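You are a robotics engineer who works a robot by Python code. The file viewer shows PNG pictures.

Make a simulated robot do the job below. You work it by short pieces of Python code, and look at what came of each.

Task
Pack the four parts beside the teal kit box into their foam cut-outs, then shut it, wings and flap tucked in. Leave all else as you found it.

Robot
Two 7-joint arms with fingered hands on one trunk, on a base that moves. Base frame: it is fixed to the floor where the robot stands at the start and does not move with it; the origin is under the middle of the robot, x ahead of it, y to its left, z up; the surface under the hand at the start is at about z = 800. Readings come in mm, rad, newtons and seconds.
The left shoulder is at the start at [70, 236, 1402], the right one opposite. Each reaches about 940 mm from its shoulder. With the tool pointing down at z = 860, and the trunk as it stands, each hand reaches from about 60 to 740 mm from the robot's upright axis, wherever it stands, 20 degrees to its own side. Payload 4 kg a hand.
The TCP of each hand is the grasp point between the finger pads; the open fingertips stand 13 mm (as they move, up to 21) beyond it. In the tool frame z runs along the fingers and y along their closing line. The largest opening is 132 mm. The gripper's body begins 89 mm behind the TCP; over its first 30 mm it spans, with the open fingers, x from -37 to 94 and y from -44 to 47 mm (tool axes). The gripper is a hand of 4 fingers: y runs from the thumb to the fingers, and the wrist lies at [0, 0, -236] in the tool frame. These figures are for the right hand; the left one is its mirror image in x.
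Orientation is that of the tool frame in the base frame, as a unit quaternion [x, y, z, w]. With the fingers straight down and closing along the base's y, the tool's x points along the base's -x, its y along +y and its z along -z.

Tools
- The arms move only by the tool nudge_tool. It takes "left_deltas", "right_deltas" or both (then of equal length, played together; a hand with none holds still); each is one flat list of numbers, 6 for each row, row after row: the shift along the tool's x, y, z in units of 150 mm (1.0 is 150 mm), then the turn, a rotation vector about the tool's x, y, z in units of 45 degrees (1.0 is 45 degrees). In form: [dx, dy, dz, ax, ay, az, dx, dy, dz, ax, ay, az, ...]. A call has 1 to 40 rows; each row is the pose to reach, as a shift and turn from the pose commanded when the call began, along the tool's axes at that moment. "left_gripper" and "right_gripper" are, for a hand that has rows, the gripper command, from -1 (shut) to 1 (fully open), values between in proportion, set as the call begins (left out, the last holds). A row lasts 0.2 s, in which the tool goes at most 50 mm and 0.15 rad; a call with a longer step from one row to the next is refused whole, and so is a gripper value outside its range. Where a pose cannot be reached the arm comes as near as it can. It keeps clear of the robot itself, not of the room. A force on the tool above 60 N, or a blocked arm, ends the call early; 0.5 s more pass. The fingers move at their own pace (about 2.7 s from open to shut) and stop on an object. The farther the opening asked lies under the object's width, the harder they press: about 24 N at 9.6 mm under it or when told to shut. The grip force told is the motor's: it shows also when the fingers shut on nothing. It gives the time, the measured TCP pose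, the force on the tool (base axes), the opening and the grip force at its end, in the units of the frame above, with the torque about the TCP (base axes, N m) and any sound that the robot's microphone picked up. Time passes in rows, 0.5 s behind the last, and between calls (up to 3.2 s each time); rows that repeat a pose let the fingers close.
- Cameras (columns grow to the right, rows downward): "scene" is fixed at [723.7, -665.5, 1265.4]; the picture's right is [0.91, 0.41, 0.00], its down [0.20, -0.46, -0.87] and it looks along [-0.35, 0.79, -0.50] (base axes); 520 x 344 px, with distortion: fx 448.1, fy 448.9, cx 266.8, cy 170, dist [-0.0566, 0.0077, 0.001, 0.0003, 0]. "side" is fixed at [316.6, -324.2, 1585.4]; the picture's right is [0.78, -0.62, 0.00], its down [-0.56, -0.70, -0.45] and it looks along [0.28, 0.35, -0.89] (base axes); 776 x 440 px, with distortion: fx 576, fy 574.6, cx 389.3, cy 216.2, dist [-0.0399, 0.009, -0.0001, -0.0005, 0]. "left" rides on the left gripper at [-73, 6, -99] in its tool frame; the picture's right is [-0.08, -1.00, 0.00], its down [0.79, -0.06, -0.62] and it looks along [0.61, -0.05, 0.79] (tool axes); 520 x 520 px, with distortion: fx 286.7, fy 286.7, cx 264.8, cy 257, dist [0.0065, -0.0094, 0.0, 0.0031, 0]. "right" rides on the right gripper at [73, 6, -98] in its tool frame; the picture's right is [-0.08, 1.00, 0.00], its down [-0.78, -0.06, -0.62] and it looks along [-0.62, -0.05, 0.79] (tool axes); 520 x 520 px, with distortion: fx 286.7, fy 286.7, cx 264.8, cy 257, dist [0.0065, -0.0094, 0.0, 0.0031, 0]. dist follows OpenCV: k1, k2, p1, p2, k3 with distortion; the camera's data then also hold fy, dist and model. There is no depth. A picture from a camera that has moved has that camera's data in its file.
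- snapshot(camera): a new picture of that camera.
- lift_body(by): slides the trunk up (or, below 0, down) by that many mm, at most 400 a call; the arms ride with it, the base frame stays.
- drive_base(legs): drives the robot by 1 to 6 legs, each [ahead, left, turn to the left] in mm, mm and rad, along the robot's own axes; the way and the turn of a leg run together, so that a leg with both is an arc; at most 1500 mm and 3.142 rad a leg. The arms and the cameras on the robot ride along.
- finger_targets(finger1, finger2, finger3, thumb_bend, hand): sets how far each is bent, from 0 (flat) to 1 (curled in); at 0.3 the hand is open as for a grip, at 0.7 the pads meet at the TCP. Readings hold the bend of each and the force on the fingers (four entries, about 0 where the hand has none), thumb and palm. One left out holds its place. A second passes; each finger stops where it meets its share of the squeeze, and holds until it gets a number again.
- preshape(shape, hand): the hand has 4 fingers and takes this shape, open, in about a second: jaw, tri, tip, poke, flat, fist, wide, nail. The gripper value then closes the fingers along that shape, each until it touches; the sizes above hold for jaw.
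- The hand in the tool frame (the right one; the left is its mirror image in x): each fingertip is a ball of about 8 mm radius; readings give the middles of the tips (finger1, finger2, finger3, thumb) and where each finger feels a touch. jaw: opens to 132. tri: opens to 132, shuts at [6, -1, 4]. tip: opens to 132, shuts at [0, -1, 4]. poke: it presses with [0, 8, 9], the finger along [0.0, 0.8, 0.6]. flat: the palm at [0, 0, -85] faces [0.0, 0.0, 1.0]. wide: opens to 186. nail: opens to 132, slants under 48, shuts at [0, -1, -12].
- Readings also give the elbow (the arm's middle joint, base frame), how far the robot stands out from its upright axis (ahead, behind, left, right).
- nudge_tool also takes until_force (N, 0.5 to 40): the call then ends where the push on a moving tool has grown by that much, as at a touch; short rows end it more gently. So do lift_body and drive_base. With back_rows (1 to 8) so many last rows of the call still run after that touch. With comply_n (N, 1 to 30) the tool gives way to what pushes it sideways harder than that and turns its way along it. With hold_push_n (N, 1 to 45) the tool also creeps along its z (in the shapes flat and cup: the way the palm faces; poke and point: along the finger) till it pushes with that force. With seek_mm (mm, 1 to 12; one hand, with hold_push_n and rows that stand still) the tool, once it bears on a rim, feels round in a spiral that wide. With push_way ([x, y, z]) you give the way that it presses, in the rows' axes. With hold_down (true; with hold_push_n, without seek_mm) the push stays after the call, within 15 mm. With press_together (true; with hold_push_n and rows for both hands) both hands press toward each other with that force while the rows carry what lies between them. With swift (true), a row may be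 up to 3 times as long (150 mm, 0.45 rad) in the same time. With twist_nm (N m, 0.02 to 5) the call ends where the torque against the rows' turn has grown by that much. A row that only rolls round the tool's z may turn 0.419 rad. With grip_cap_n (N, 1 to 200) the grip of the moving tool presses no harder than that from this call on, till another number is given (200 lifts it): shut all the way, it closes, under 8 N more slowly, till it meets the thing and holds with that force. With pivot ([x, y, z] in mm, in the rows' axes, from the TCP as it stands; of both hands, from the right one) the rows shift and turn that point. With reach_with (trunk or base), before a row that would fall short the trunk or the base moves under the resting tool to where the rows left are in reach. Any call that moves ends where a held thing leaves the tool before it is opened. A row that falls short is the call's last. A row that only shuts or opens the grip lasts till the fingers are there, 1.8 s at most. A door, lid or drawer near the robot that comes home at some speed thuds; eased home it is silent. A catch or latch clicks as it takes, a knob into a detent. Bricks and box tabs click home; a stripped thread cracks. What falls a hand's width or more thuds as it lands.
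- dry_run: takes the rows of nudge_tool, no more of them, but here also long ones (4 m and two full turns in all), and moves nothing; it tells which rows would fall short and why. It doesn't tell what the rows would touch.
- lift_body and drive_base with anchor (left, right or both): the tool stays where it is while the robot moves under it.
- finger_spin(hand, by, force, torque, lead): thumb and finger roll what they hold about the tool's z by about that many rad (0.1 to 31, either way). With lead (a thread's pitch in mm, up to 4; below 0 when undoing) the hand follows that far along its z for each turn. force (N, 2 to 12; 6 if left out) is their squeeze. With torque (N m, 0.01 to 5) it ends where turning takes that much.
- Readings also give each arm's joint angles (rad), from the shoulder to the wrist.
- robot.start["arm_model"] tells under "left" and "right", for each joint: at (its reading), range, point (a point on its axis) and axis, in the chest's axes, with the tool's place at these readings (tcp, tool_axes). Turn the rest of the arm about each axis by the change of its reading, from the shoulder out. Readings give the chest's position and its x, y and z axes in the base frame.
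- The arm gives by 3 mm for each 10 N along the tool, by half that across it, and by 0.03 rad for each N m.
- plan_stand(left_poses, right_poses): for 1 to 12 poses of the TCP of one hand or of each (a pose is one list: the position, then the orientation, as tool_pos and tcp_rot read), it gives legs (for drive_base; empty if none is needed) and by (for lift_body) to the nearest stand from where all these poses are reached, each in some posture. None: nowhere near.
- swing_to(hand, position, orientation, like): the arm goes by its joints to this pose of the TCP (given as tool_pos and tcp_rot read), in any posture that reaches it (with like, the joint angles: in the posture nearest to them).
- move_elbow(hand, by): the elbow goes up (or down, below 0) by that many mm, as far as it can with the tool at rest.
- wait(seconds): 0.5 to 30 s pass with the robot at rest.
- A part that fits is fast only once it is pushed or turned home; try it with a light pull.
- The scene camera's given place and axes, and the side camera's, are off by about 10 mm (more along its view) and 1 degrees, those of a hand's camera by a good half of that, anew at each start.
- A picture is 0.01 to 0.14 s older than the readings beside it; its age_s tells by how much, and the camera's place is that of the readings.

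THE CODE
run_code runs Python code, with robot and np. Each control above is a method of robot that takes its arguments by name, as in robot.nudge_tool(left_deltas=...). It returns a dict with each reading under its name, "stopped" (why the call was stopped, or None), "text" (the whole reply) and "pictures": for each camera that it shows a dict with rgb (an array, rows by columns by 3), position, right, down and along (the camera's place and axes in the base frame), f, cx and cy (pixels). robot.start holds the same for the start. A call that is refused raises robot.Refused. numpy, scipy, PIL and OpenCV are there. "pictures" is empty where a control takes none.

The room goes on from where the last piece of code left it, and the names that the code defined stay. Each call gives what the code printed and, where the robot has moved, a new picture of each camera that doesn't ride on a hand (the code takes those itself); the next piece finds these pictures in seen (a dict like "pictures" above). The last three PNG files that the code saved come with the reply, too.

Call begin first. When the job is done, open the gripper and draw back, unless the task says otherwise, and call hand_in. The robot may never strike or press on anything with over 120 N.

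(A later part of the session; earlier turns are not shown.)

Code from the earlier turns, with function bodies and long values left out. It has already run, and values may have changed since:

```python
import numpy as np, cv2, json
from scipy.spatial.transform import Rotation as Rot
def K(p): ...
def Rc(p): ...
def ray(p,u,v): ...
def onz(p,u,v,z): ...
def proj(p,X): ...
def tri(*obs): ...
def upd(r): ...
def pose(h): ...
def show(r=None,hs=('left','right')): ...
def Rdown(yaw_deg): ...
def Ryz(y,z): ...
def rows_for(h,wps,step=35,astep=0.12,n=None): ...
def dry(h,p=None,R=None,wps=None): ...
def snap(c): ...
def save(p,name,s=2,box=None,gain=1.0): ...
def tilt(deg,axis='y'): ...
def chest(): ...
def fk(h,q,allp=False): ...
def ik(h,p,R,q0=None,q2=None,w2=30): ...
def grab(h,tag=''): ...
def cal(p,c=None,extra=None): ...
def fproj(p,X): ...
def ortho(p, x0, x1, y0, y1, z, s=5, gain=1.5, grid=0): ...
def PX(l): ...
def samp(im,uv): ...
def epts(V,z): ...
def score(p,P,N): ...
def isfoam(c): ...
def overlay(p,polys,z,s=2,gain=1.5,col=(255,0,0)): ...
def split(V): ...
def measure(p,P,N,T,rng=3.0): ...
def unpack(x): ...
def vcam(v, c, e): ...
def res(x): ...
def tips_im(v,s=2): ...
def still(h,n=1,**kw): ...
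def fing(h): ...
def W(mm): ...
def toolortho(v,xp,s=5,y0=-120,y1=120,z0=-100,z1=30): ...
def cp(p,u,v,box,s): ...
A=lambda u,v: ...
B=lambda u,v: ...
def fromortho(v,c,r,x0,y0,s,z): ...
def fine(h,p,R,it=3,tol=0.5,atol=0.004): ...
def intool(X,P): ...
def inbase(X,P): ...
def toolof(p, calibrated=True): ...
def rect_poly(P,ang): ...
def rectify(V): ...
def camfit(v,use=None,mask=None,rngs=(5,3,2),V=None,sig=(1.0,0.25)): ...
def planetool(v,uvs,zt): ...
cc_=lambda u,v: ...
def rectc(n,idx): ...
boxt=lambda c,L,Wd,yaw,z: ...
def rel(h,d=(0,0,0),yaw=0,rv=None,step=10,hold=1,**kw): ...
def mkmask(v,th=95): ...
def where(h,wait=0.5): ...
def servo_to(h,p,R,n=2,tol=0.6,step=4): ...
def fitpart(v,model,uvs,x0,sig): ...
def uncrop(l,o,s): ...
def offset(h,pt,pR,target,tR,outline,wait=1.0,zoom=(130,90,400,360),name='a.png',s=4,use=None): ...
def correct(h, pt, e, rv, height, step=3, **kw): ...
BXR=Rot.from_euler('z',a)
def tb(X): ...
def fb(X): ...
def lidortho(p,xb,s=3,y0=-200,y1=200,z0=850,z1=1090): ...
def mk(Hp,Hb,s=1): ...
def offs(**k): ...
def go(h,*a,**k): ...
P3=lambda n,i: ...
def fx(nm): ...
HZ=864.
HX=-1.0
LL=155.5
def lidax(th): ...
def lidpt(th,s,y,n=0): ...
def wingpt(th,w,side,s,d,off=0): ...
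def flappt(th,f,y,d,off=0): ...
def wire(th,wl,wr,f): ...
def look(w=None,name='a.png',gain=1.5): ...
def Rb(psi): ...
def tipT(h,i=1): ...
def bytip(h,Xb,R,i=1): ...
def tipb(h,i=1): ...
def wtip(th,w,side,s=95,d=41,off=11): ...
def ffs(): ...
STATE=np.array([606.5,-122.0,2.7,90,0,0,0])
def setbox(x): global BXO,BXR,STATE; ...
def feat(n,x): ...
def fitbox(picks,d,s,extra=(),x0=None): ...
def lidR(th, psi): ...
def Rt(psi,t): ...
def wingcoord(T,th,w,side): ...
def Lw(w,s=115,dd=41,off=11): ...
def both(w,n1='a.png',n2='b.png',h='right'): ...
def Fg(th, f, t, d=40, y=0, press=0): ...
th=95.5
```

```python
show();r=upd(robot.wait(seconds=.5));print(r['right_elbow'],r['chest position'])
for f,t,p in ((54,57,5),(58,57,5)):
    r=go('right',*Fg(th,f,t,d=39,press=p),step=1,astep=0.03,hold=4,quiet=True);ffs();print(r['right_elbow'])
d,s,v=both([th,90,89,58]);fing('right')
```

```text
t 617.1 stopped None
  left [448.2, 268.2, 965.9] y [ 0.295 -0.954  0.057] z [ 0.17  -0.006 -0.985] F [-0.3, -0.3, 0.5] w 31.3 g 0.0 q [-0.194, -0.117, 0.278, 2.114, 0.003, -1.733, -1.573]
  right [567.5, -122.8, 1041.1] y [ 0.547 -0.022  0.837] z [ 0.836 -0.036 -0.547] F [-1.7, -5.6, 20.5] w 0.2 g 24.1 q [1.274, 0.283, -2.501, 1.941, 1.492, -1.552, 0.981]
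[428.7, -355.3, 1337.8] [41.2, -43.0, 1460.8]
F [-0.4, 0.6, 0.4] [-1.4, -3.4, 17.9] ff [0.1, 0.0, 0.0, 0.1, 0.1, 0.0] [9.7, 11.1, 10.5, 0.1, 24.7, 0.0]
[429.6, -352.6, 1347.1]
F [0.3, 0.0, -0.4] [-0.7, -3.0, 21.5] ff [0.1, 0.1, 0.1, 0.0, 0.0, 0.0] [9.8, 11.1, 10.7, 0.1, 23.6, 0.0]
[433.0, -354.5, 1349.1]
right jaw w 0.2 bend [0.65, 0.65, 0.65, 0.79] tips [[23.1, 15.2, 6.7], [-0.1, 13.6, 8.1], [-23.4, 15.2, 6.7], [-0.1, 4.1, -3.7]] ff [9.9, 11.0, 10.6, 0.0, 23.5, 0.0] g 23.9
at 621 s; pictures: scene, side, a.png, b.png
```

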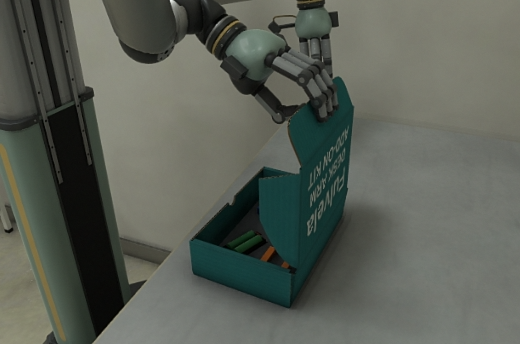

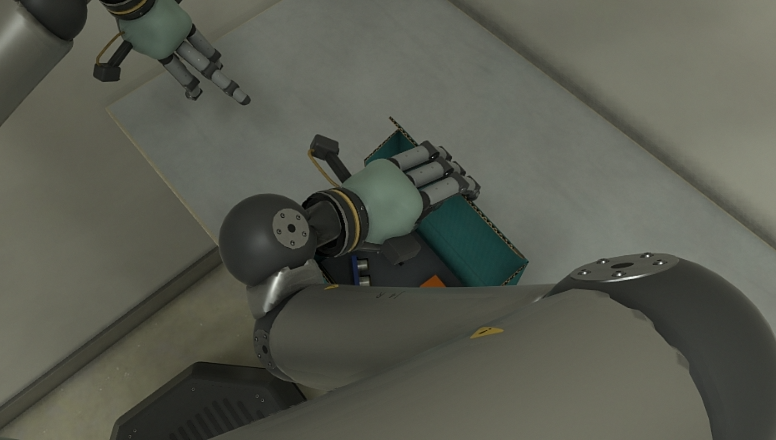

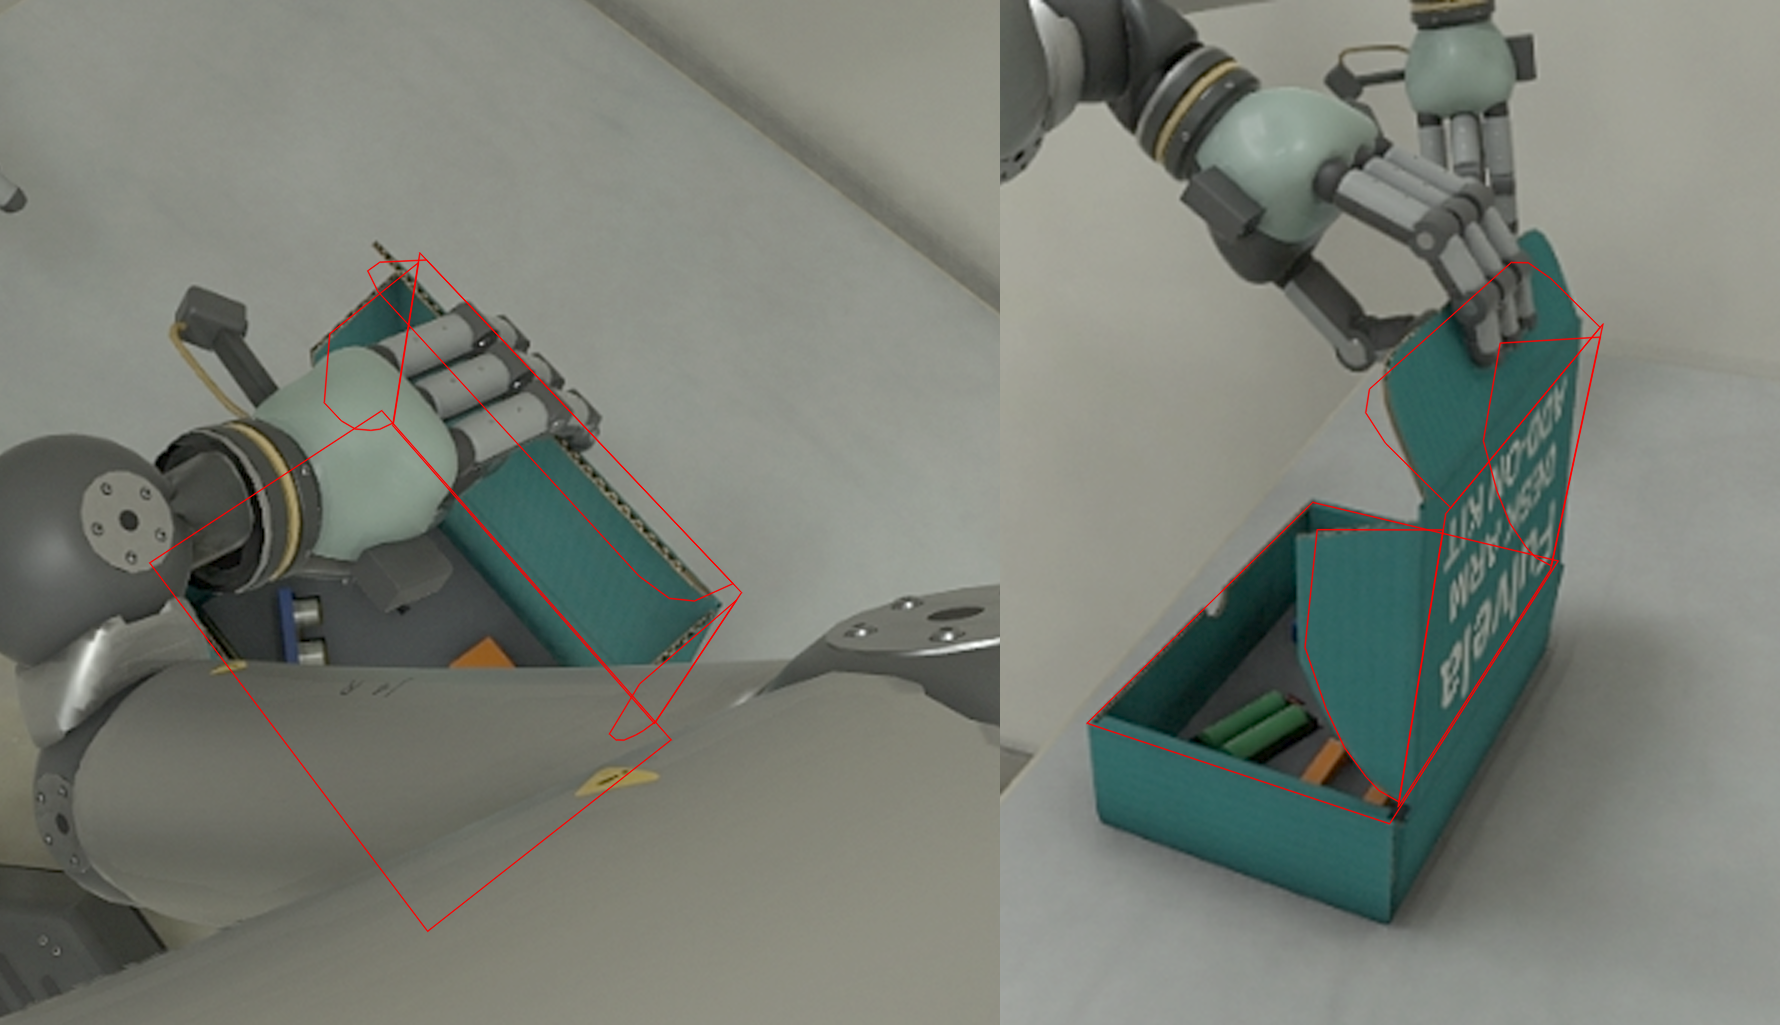

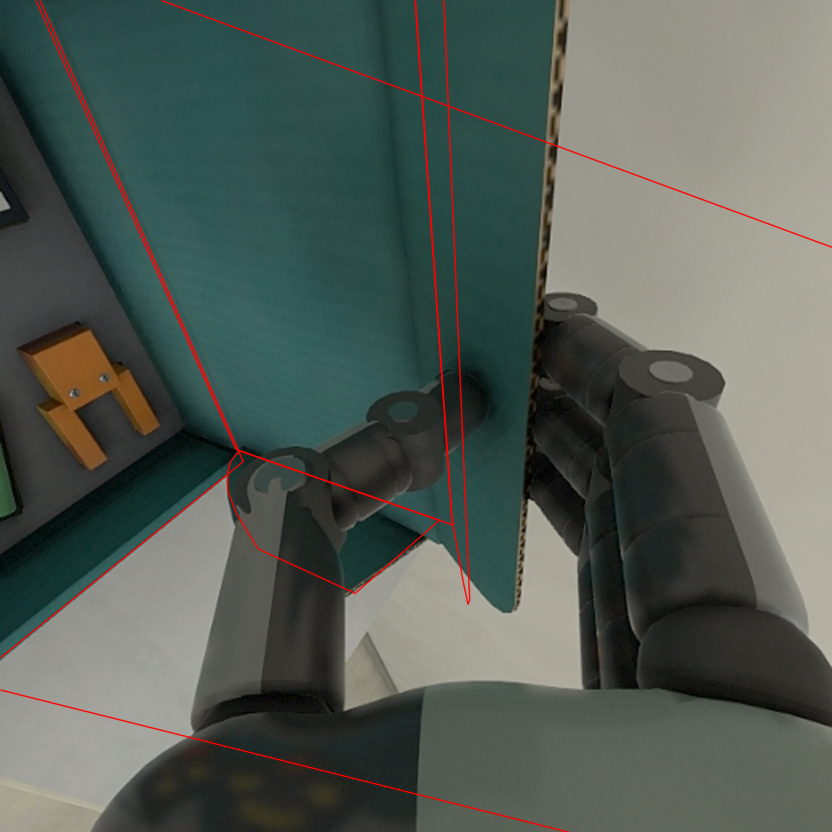

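```python
rel('right',[1,0,4],step=1.5,hold=3);ffs()
r=upd(robot.drive_base(legs=[[-170,-40,0]],anchor='right'));print(r['robot x, y, heading'],r['stopped'],r['right_elbow']);show()
try:
    r=upd(robot.move_elbow(hand='right',by=-200));print(r['right_elbow'],r['stopped'])
except robot.Refused as e: print(e)
show();ffs()
d,s,v=both([91,90,89,22]);fing('right')
```

```text
F [0.0, 0.9, -0.1] [-0.5, -3.6, 11.6] ff [0.0, 0.1, 0.0, 0.0, 0.0, 0.1] [9.8, 10.8, 10.6, 0.1, 26.9, 0.0]
[-132.3, -75.1, 0.006] None [173.3, -410.2, 1224.7]
t 626.1 stopped None
  left [275.6, 228.8, 965.6] y [ 0.297 -0.953  0.057] z [ 0.17  -0.006 -0.985] F [-0.4, 0.2, 0.8] w 31.3 g 0.1 q [-0.199, -0.106, 0.264, 2.112, 0.042, -1.728, -1.592]
  right [562.9, -122.9, 1042.6] y [ 0.547 -0.022  0.837] z [ 0.836 -0.036 -0.547] F [-1.3, -5.2, 8.3] w 0.0 g 23.9 q [0.756, 0.368, -1.358, 1.522, 0.387, -1.122, 1.047]
[67.0, -291.5, 1136.9] None
t 627.7 stopped None
  left [275.5, 231.5, 967.3] y [ 0.296 -0.953  0.059] z [ 0.169 -0.008 -0.986] F [1.0, 1.2, -0.2] w 31.3 g 0.1 q [-0.201, -0.106, 0.264, 2.114, 0.042, -1.728, -1.593]
  right [559.7, -121.5, 1044.1] y [ 0.55  -0.021  0.835] z [ 0.834 -0.03  -0.551] F [-0.7, -1.4, 1.4] w 0.0 g 24.2 q [0.305, -0.014, -0.682, 1.496, 0.696, -0.829, 0.033]
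F [1.0, 1.2, -0.2] [-0.7, -1.4, 1.4] ff [0.1, 0.1, 0.1, 0.0, 0.0, 0.0] [9.4, 10.7, 10.4, 0.0, 30.5, 0.0]
right jaw w 0.0 bend [0.66, 0.66, 0.66, 0.78] tips [[22.8, 13.3, 7.5], [-0.5, 13.1, 7.5], [-22.7, 13.6, 6.9], [0.3, 2.2, -3.4]] ff [9.4, 10.7, 10.3, 0.0, 30.7, 0.0] g 23.9
at 628 s; pictures: scene, side, a.png, b.png
```

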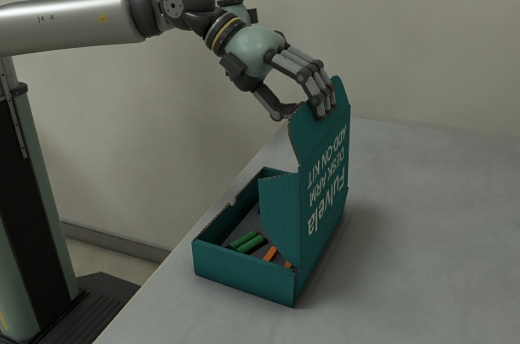

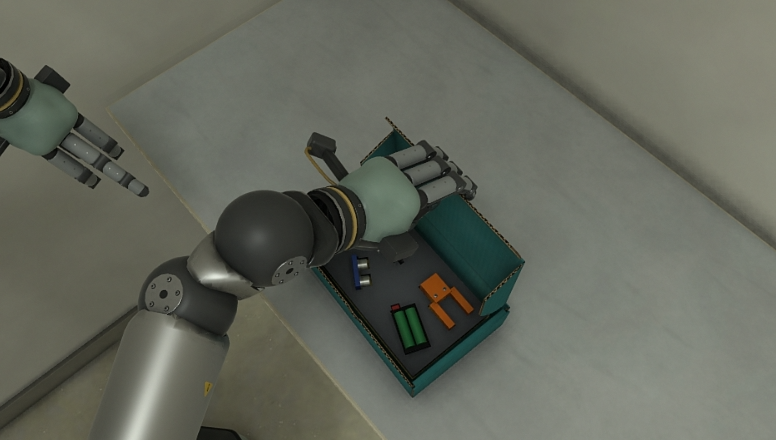

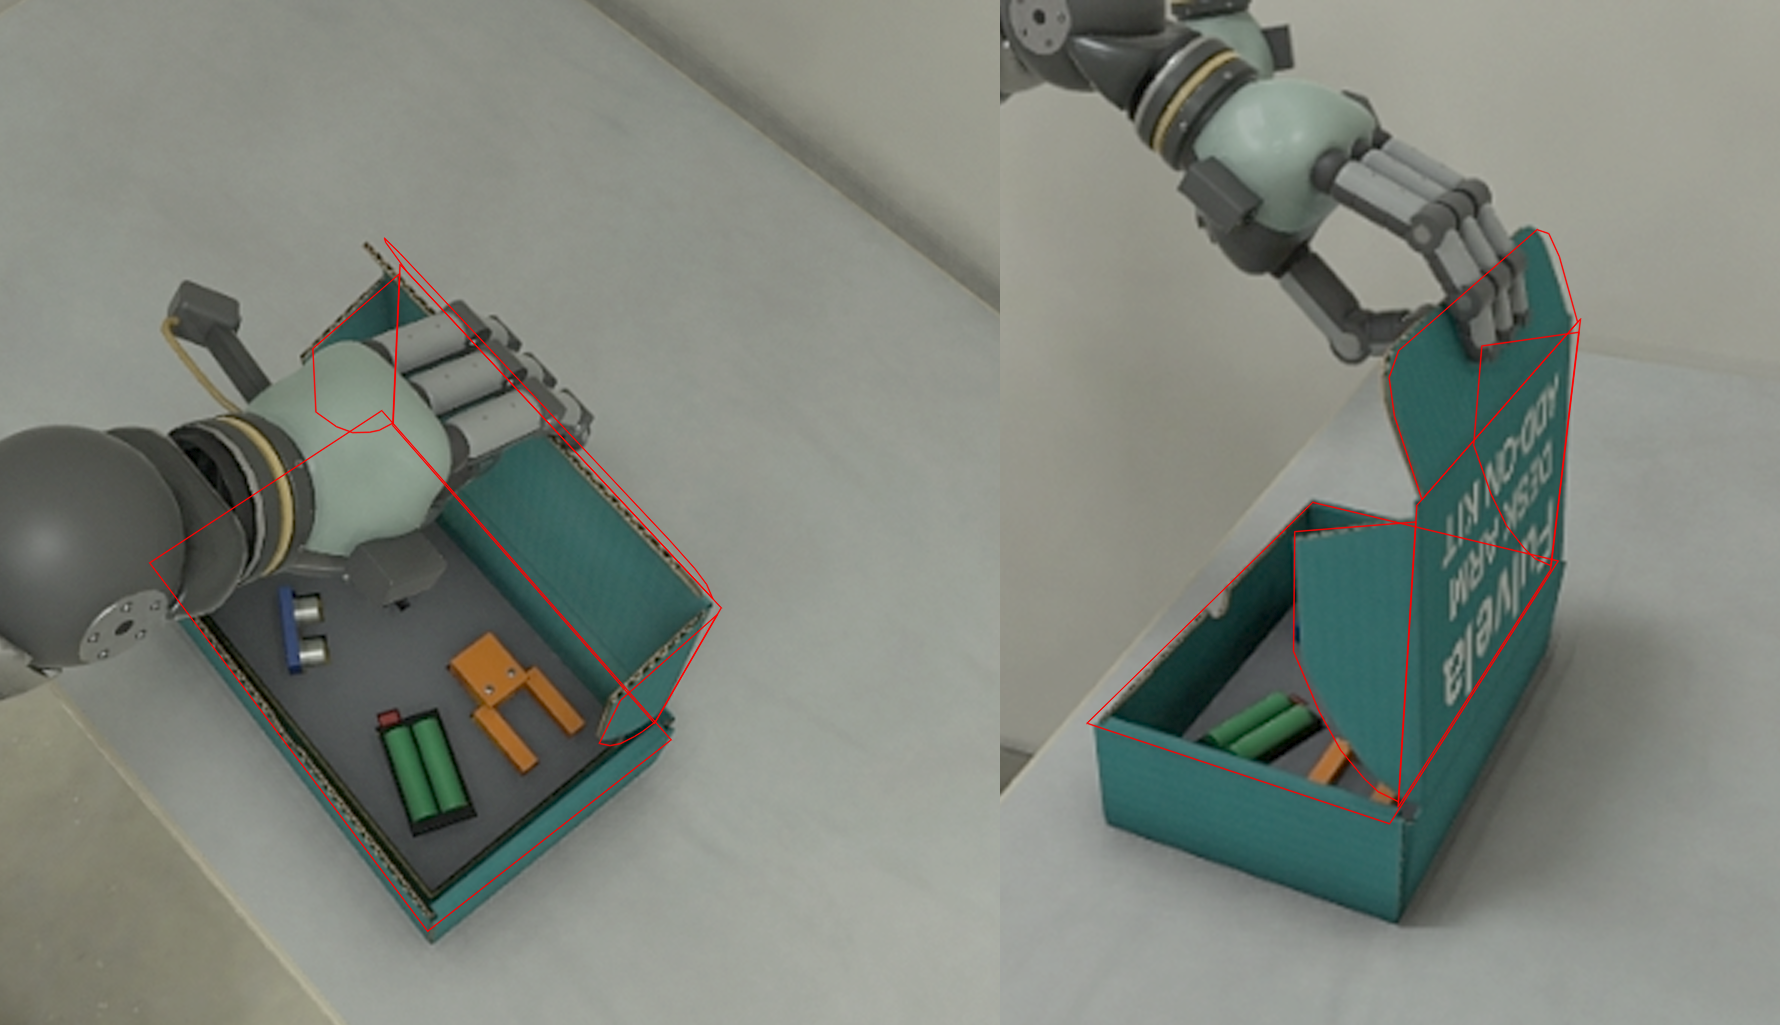

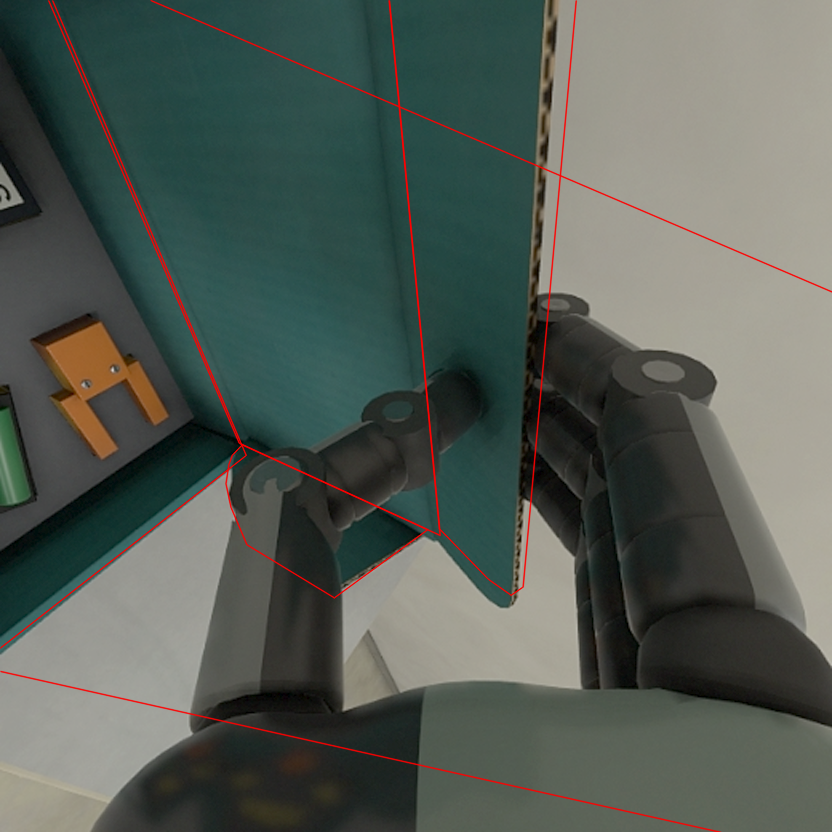

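```python
fitbox([('FR',433,925),('BR',674,733),('LCr',714,607),('FRb',432,943),('FR',1096,720),('FRb',1107,824),('BRb',1399,922),('BLb',1550,648),('FL',1314,502),('LCr',1415,503),('Fr2',1384,398),('Fr',1397,353),('WRt',1294,539),('WLt',303,358)],d,s,x0=[589,-122,-2,89,90,89,23])
def about(h,piv,ang,shift=(0,0,0),n=3,**kw):
    # turn the hand forward (toward the robot) by ang deg about the box-y line through piv (box coords)
    p,R=pose(h)[:2] if not isinstance(pose(h)[1],np.ndarray) else (pose(h)[0],Rot.from_quat(pose(h)[1]))
    C=fb(piv);ax=BXR.apply([0,-1,0]);w=[]
    for k in range(1,n+1):
        Q=Rot.from_rotvec(ax*np.radians(ang*k/n));w.append((C+Q.apply(p-C)+BXR.apply(shift)*k/n,Q*R))
    return go(h,wps=w,**kw)
th=STATE[3];C=lidpt(th,LL,0)
rel('right',[0,0,-1.5],step=1.5,hold=3);ffs()
for k in range(3):
    r=about('right',C,8,step=2,astep=0.035,hold=4,quiet=True);ffs()
show()
d,s,v=both([th,90,89,STATE[6]+24]);fing('right')
```

```text
box x,y,yaw,lid,wl,wr,flap [ 588.4 -121.2   -1.4   88.3   92.3   85.6   19.4] res [0.9 1.5 0.7 1.1 1.8 0.5 1.1 0.4 0.1 0.8 4.7 2.  0.9 0.7]
F [0.0, 0.1, 0.0] [0.2, -1.4, 2.7] ff [0.0, 0.0, 0.0, 0.0, 0.0, 0.0] [9.7, 11.0, 10.8, 0.1, 30.4, 0.1]
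F [0.2, 0.3, 0.4] [0.0, 0.2, 4.0] ff [0.0, 0.0, 0.0, 0.0, 0.0, 0.1] [9.3, 10.6, 10.2, 0.1, 28.8, 0.0]
F [-0.2, -0.6, 0.2] [-1.8, -0.3, 4.3] ff [0.0, 0.0, 0.1, 0.0, 0.1, 0.0] [9.8, 10.9, 9.9, 0.1, 28.2, 0.0]
F [0.2, -0.1, -0.5] [-0.2, -0.6, 4.0] ff [0.0, 0.0, 0.1, 0.0, 0.1, 0.0] [9.8, 11.0, 9.9, 0.0, 28.0, 0.1]
t 635.4 stopped None
  left [275.1, 231.6, 967.3] y [ 0.296 -0.953  0.059] z [ 0.169 -0.008 -0.986] F [0.2, -0.1, -0.5] w 31.3 g 0.1 q [-0.199, -0.106, 0.264, 2.112, 0.042, -1.728, -1.592]
  right [554.1, -121.3, 1033.4] y [ 0.166 -0.008  0.986] z [ 0.985 -0.034 -0.166] F [-0.2, -0.6, 4.0] w 0.0 g 24.0 q [0.223, 0.023, -0.789, 1.328, 0.768, -0.22, 0.201]
right jaw w 0.0 bend [0.66, 0.66, 0.66, 0.78] tips [[22.8, 13.3, 7.5], [-0.5, 13.1, 7.5], [-22.3, 13.8, 7.7], [0.3, 2.2, -3.4]] ff [9.8, 10.9, 9.9, 0.0, 27.9, 0.0] g 24.0
at 636 s; pictures: scene, side, a.png, b.png
```

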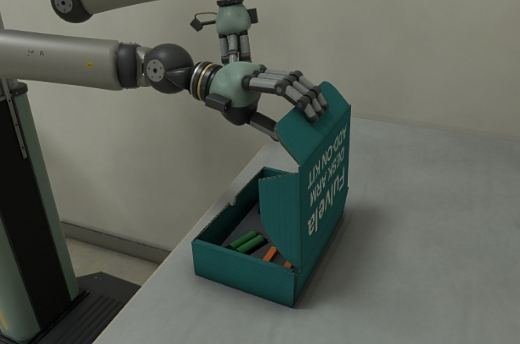

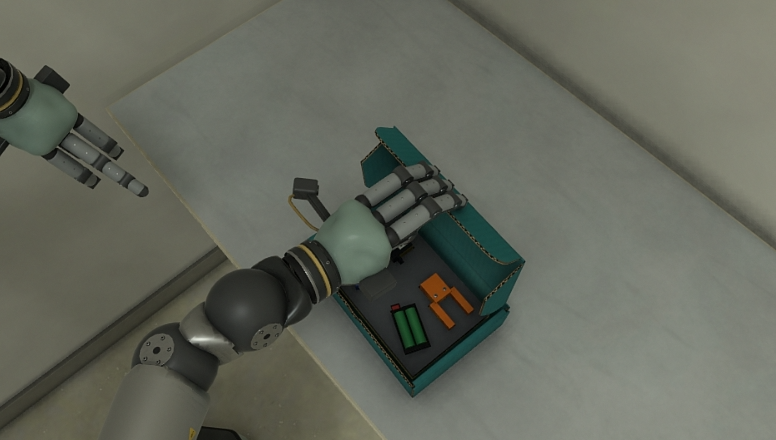

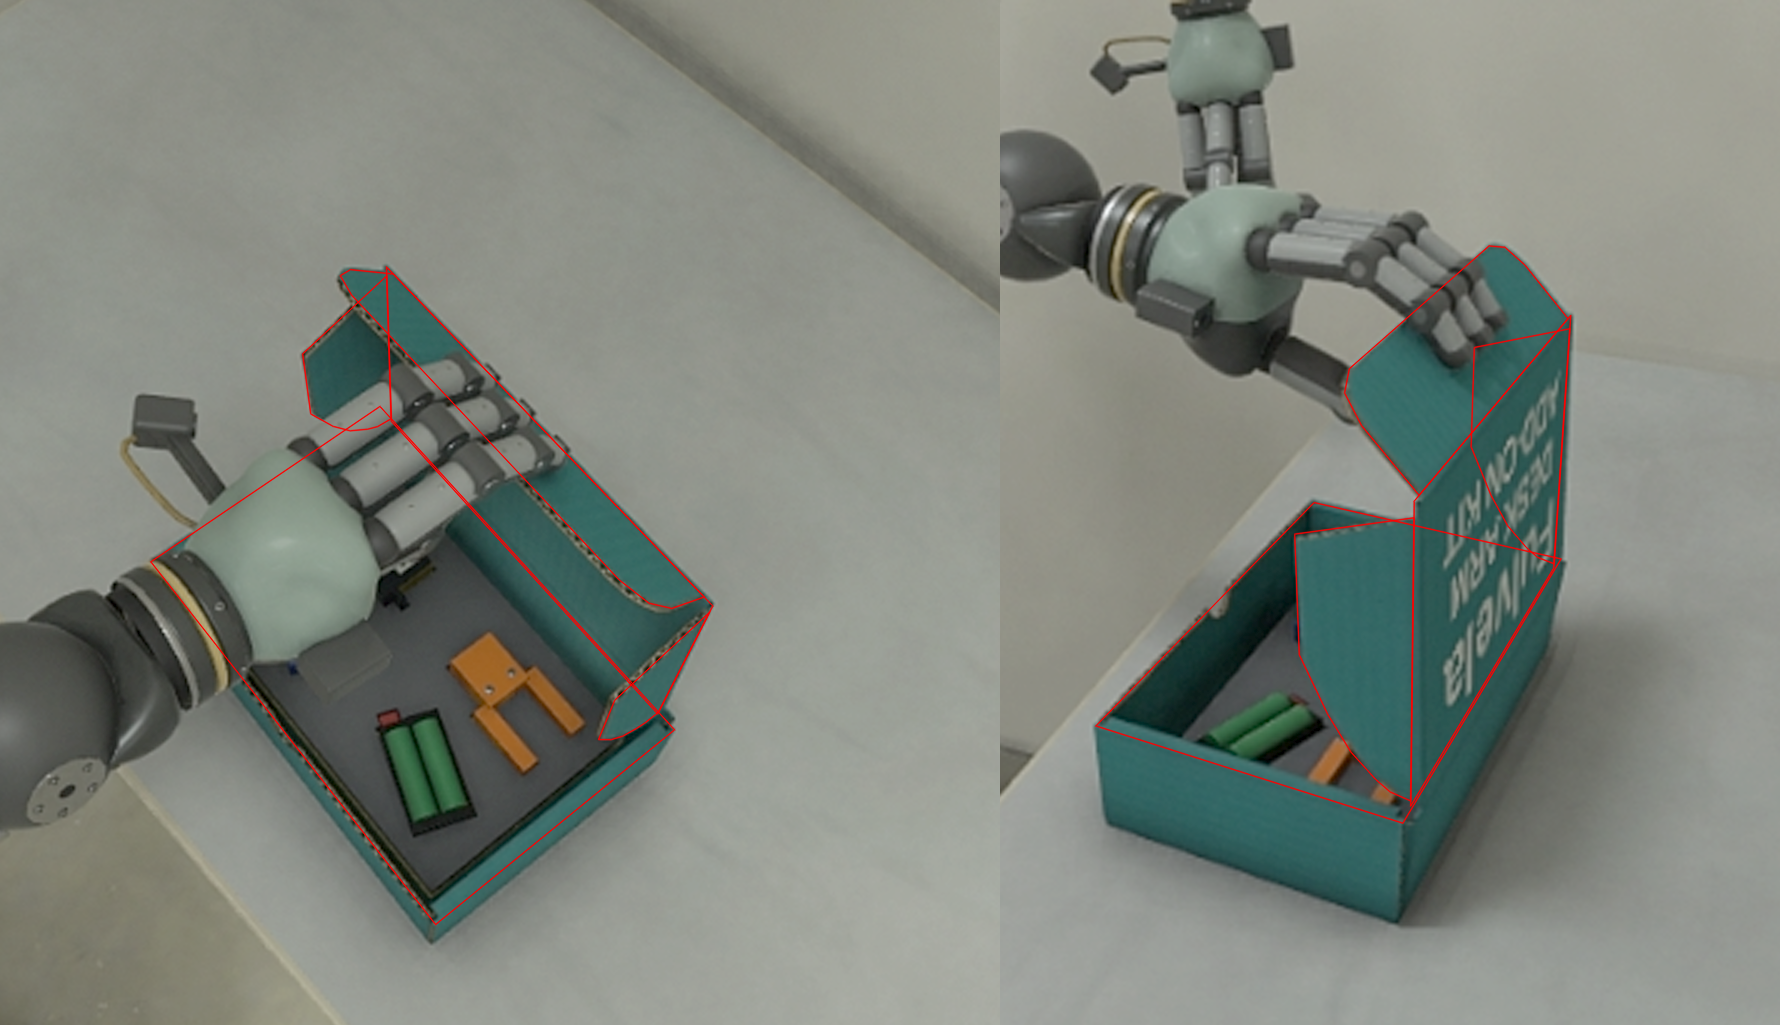

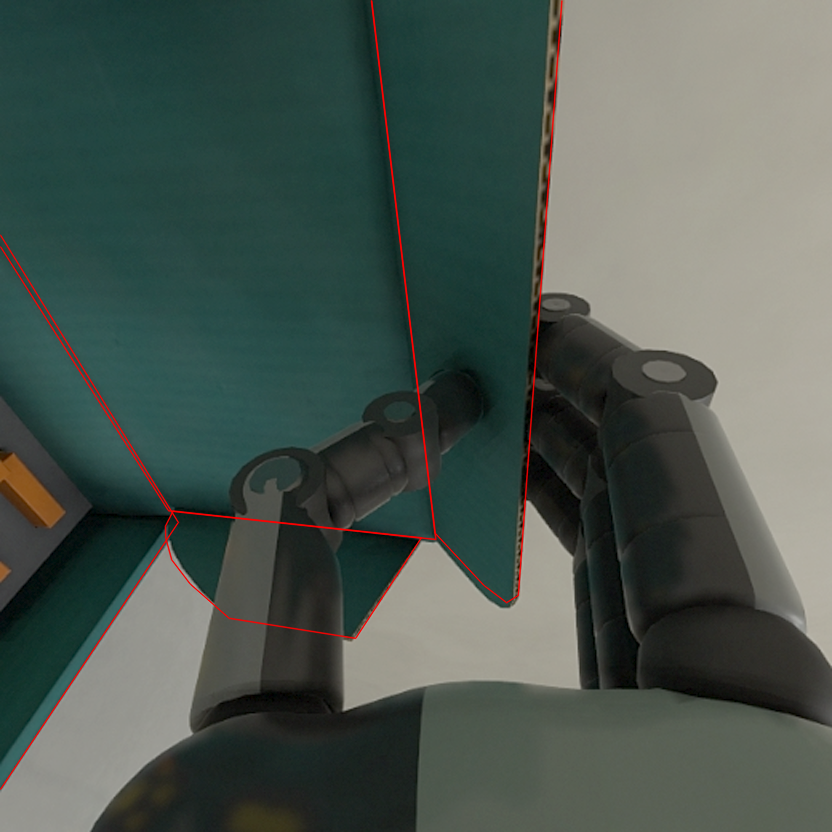

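```python
def gripc(h='right'):
    T=np.array(LAST[h+'_fingertips']) if 'LAST' in globals() else None
    return T
r=upd(robot.wait(seconds=.5))
T=np.array(r['right_fingertips']);c=(T[:3].mean(0)+T[3])/2
p=np.array(r['right_tool_pos']);R=Rot.from_quat(r['right_tcp_rot']);G=tb(p+R.apply(c));v_=G-C
dG=np.hypot(v_[0],v_[2]);fG=th-np.degrees(np.arctan2(v_[2],-v_[0]));print(c,G,dG,fG)
def Fg2(th,f,t,d,c,press=0,y=0):
    R=Rt(-90,t);G=np.array(flappt(th,f,y,d),float);O=np.array([HX,y,HZ]);G=G+(O-G)/np.linalg.norm(O-G)*press
    return (fb(G)-R.apply(c),R)
for f,t,cc,pp in ((50,82,[0,7,2.5],1),(57,83,[0,6,3],1.5),(64,84,[0,5,3.5],1.5),(71,85,[0,4,4],1.5)):
    go('right',*Fg2(th,f,t,dG,cc,pp,y=G[1]),step=1.5,astep=0.03,hold=4,quiet=True);ffs()
d,s,v=both([th,90,89,71]);fing('right')
```

```text
[0.15  7.8   2.083] [ -30.893   -0.891 1040.558] 33.04214774850887 48.61006245058748
F [-0.2, -0.7, -0.2] [-0.2, 0.4, 3.5] ff [0.0, 0.1, 0.0, 0.0, 0.0, 0.0] [10.0, 10.5, 9.4, 0.0, 27.3, 0.0]
F [0.9, 0.2, -0.7] [0.0, 0.7, 7.5] ff [0.0, 0.0, 0.0, 0.1, 0.0, 0.1] [9.3, 10.0, 9.4, 0.1, 23.1, 0.0]
F [0.1, 0.4, -0.4] [-1.4, -1.9, 9.5] ff [0.1, 0.0, 0.0, 0.0, 0.0, 0.1] [9.0, 10.1, 10.1, 0.0, 21.6, 0.1]
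F [0.0, -0.1, -0.3] [-1.9, -2.5, 15.1] ff [0.0, 0.0, 0.0, 0.0, 0.1, 0.0] [10.0, 10.3, 10.8, 0.0, 18.7, 0.0]
right jaw w 0.0 bend [0.65, 0.65, 0.65, 0.79] tips [[23.0, 14.7, 8.8], [0.2, 13.7, 7.5], [-22.6, 13.9, 8.5], [0.0, 3.9, -3.7]] ff [9.8, 10.1, 10.6, 0.1, 19.0, 0.0] g 24.2
at 643 s; pictures: scene, side, a.png, b.png
```

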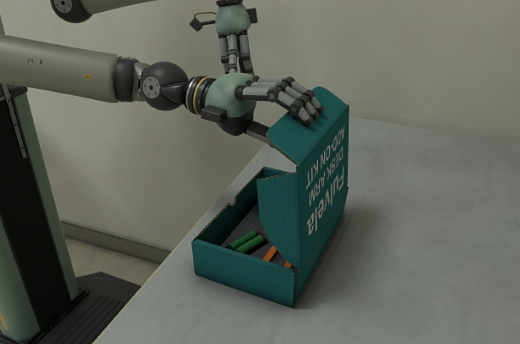

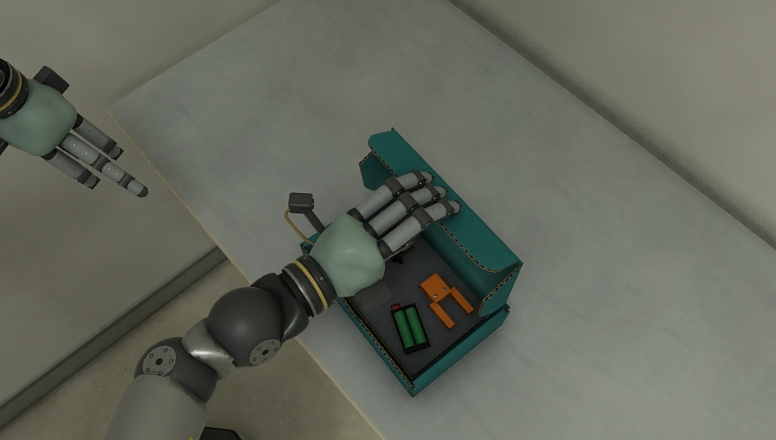

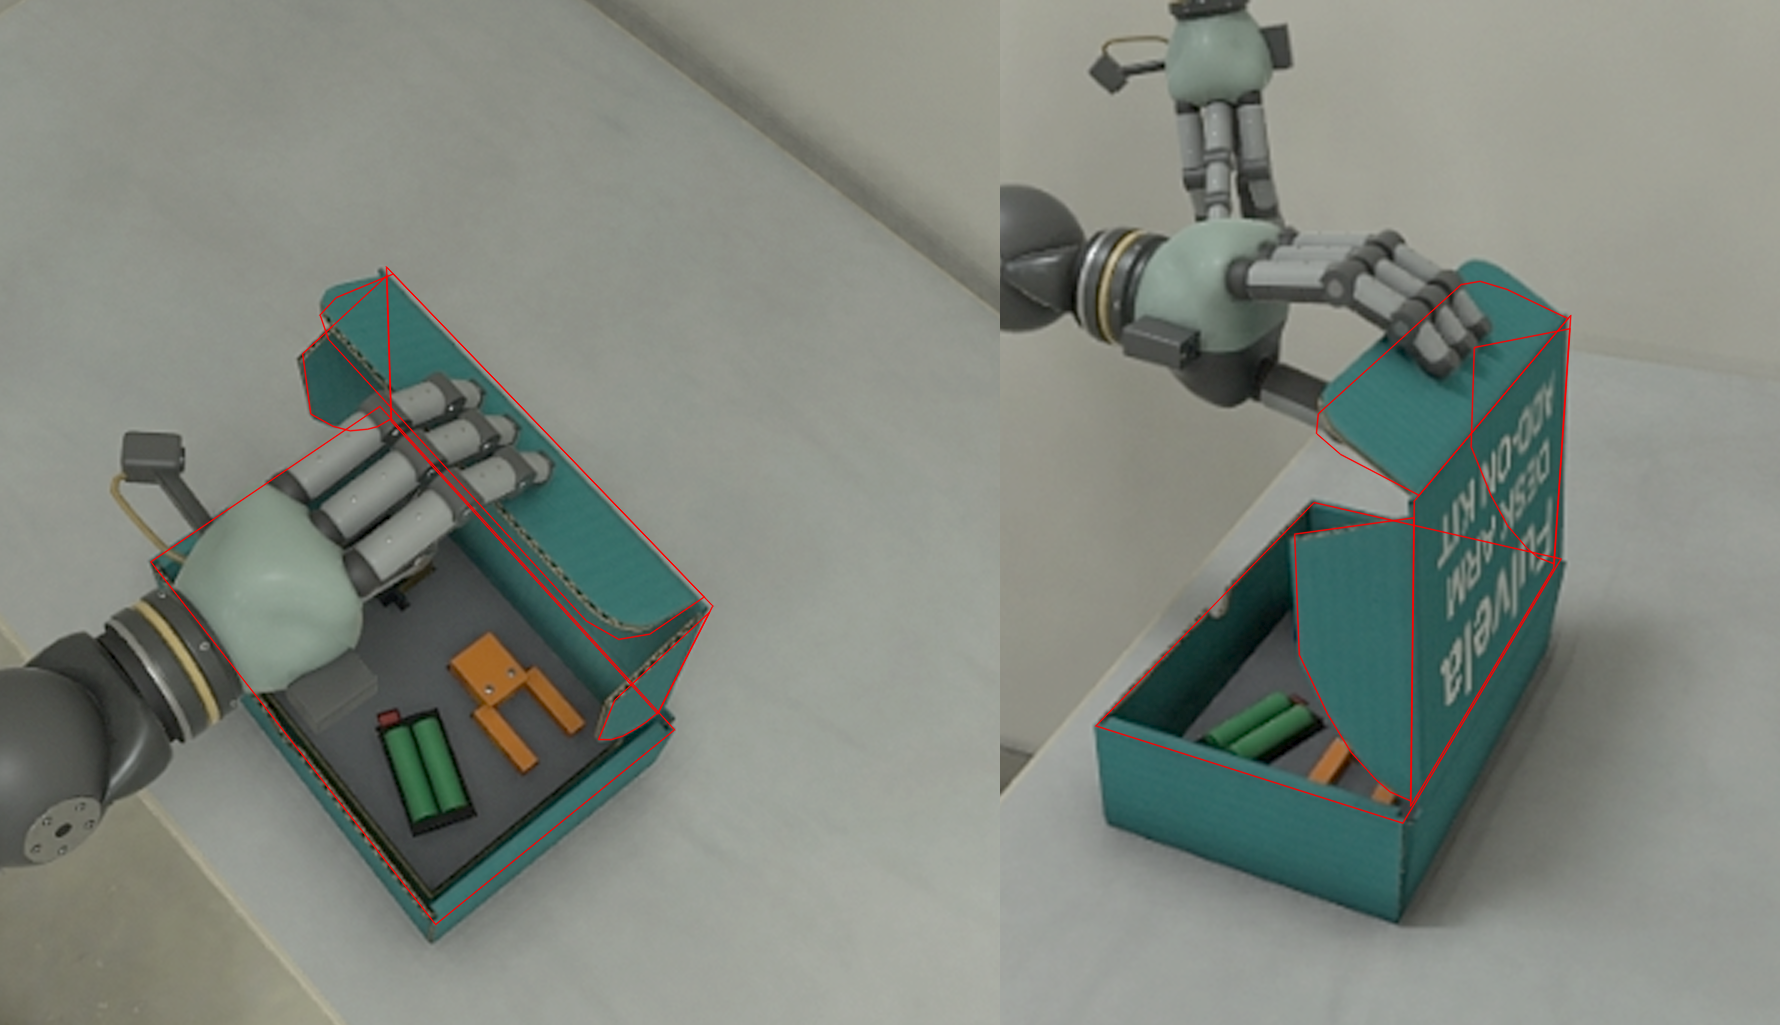

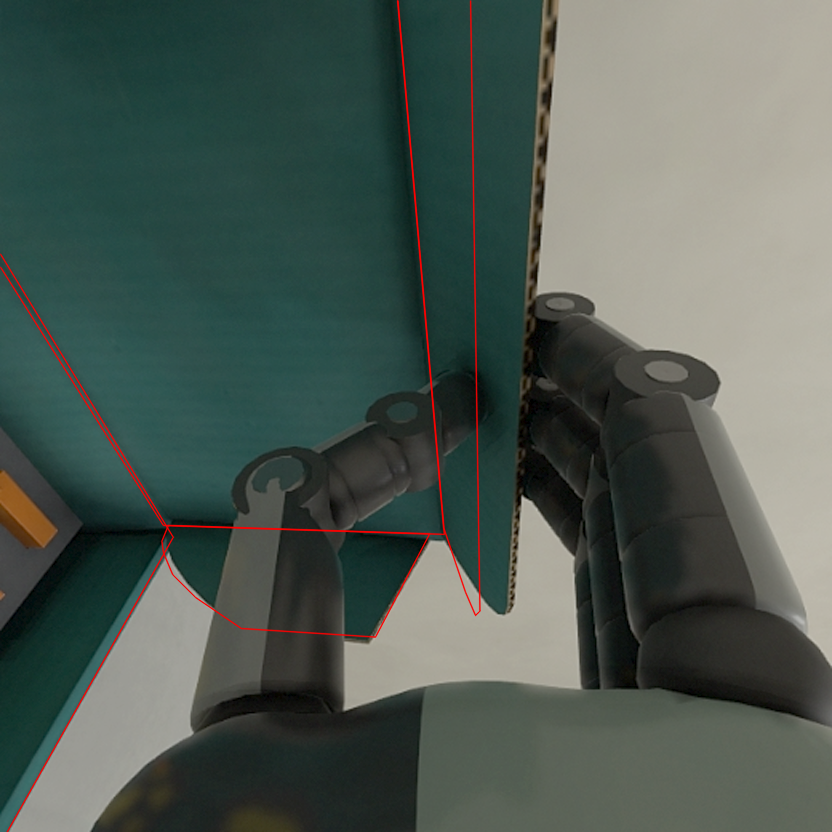

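```python
rel('right',[0,0,2],step=1,hold=3);ffs()
still('right',8,grip=-1,grip_cap_n=6);ffs();fing('right')
def gc():
    r=upd(robot.wait(seconds=.5));T=np.array(r['right_fingertips']);c=(T[:3].mean(0)+T[3])/2
    p=np.array(r['right_tool_pos']);R=Rot.from_quat(r['right_tcp_rot']);G=tb(p+R.apply(c));v_=G-lidpt(th,LL,0)
    dG=np.hypot(v_[0],v_[2]);fG=th-np.degrees(np.arctan2(v_[2],-v_[0]));print('c',c.round(1),'G',G.round(1),'d %.1f f %.1f'%(dG,fG),r['right_mean force']);return c,dG,fG
c,dG,fG=gc()
for k in range(2):
    go('right',*Fg2(th,fG+7,88,dG,c,0.5,y=G[1]),step=1.5,astep=0.03,hold=3,quiet=True);ffs();c,dG_,fG=gc()
d,s,v=both([th,90,89,fG]);fing('right')
```

```text
F [0.2, 0.3, -0.2] [-0.2, -2.7, 12.6] ff [0.0, 0.0, 0.0, 0.0, 0.0, 0.0] [9.5, 9.8, 10.2, 0.0, 20.0, 0.0]
F [-0.3, 0.0, -0.1] [-0.9, -2.5, 8.7] ff [0.0, 0.0, 0.0, 0.0, 0.0, 0.0] [4.2, 4.1, 4.2, 0.1, 4.9, 0.1]
right jaw w 0.0 bend [0.65, 0.65, 0.65, 0.76] tips [[23.0, 15.1, 7.5], [0.2, 13.7, 7.5], [-22.6, 13.9, 8.5], [0.6, 0.0, -1.1]] ff [4.2, 4.1, 4.2, 0.1, 4.9, 0.1] g 5.8
c [0.6 7.  3.4] G [ -39.    -0.3 1031.6] d 35.6 f 68.3 [-0.91, -2.15, 8.42]
F [-0.3, -0.1, -0.6] [-1.6, -1.1, 7.9] ff [0.0, 0.1, 0.0, 0.0, 0.0, 0.0] [3.9, 4.0, 4.5, 0.0, 4.7, 0.0]
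c [-0.1  6.5  3.4] G [ -39.    -1.3 1025.1] d 34.0 f 78.8 [-1.09, -0.58, 7.97]
F [0.1, -0.1, 0.1] [-1.6, 0.3, 8.1] ff [0.0, 0.1, 0.0, 0.0, 0.0, 0.0] [4.1, 4.1, 4.6, 0.1, 4.6, 0.0]
c [-0.1  5.8  3.9] G [ -38.8   -0.2 1019.8] d 33.3 f 87.7 [-0.88, -0.19, 8.18]
right jaw w 0.0 bend [0.65, 0.65, 0.65, 0.75] tips [[23.1, 13.8, 6.4], [0.2, 13.7, 7.5], [-22.6, 13.9, 8.5], [-0.4, -2.1, 0.3]] ff [4.1, 3.9, 4.5, 0.1, 4.6, 0.0] g 5.7
at 651 s; pictures: scene, side, a.png, b.png
```

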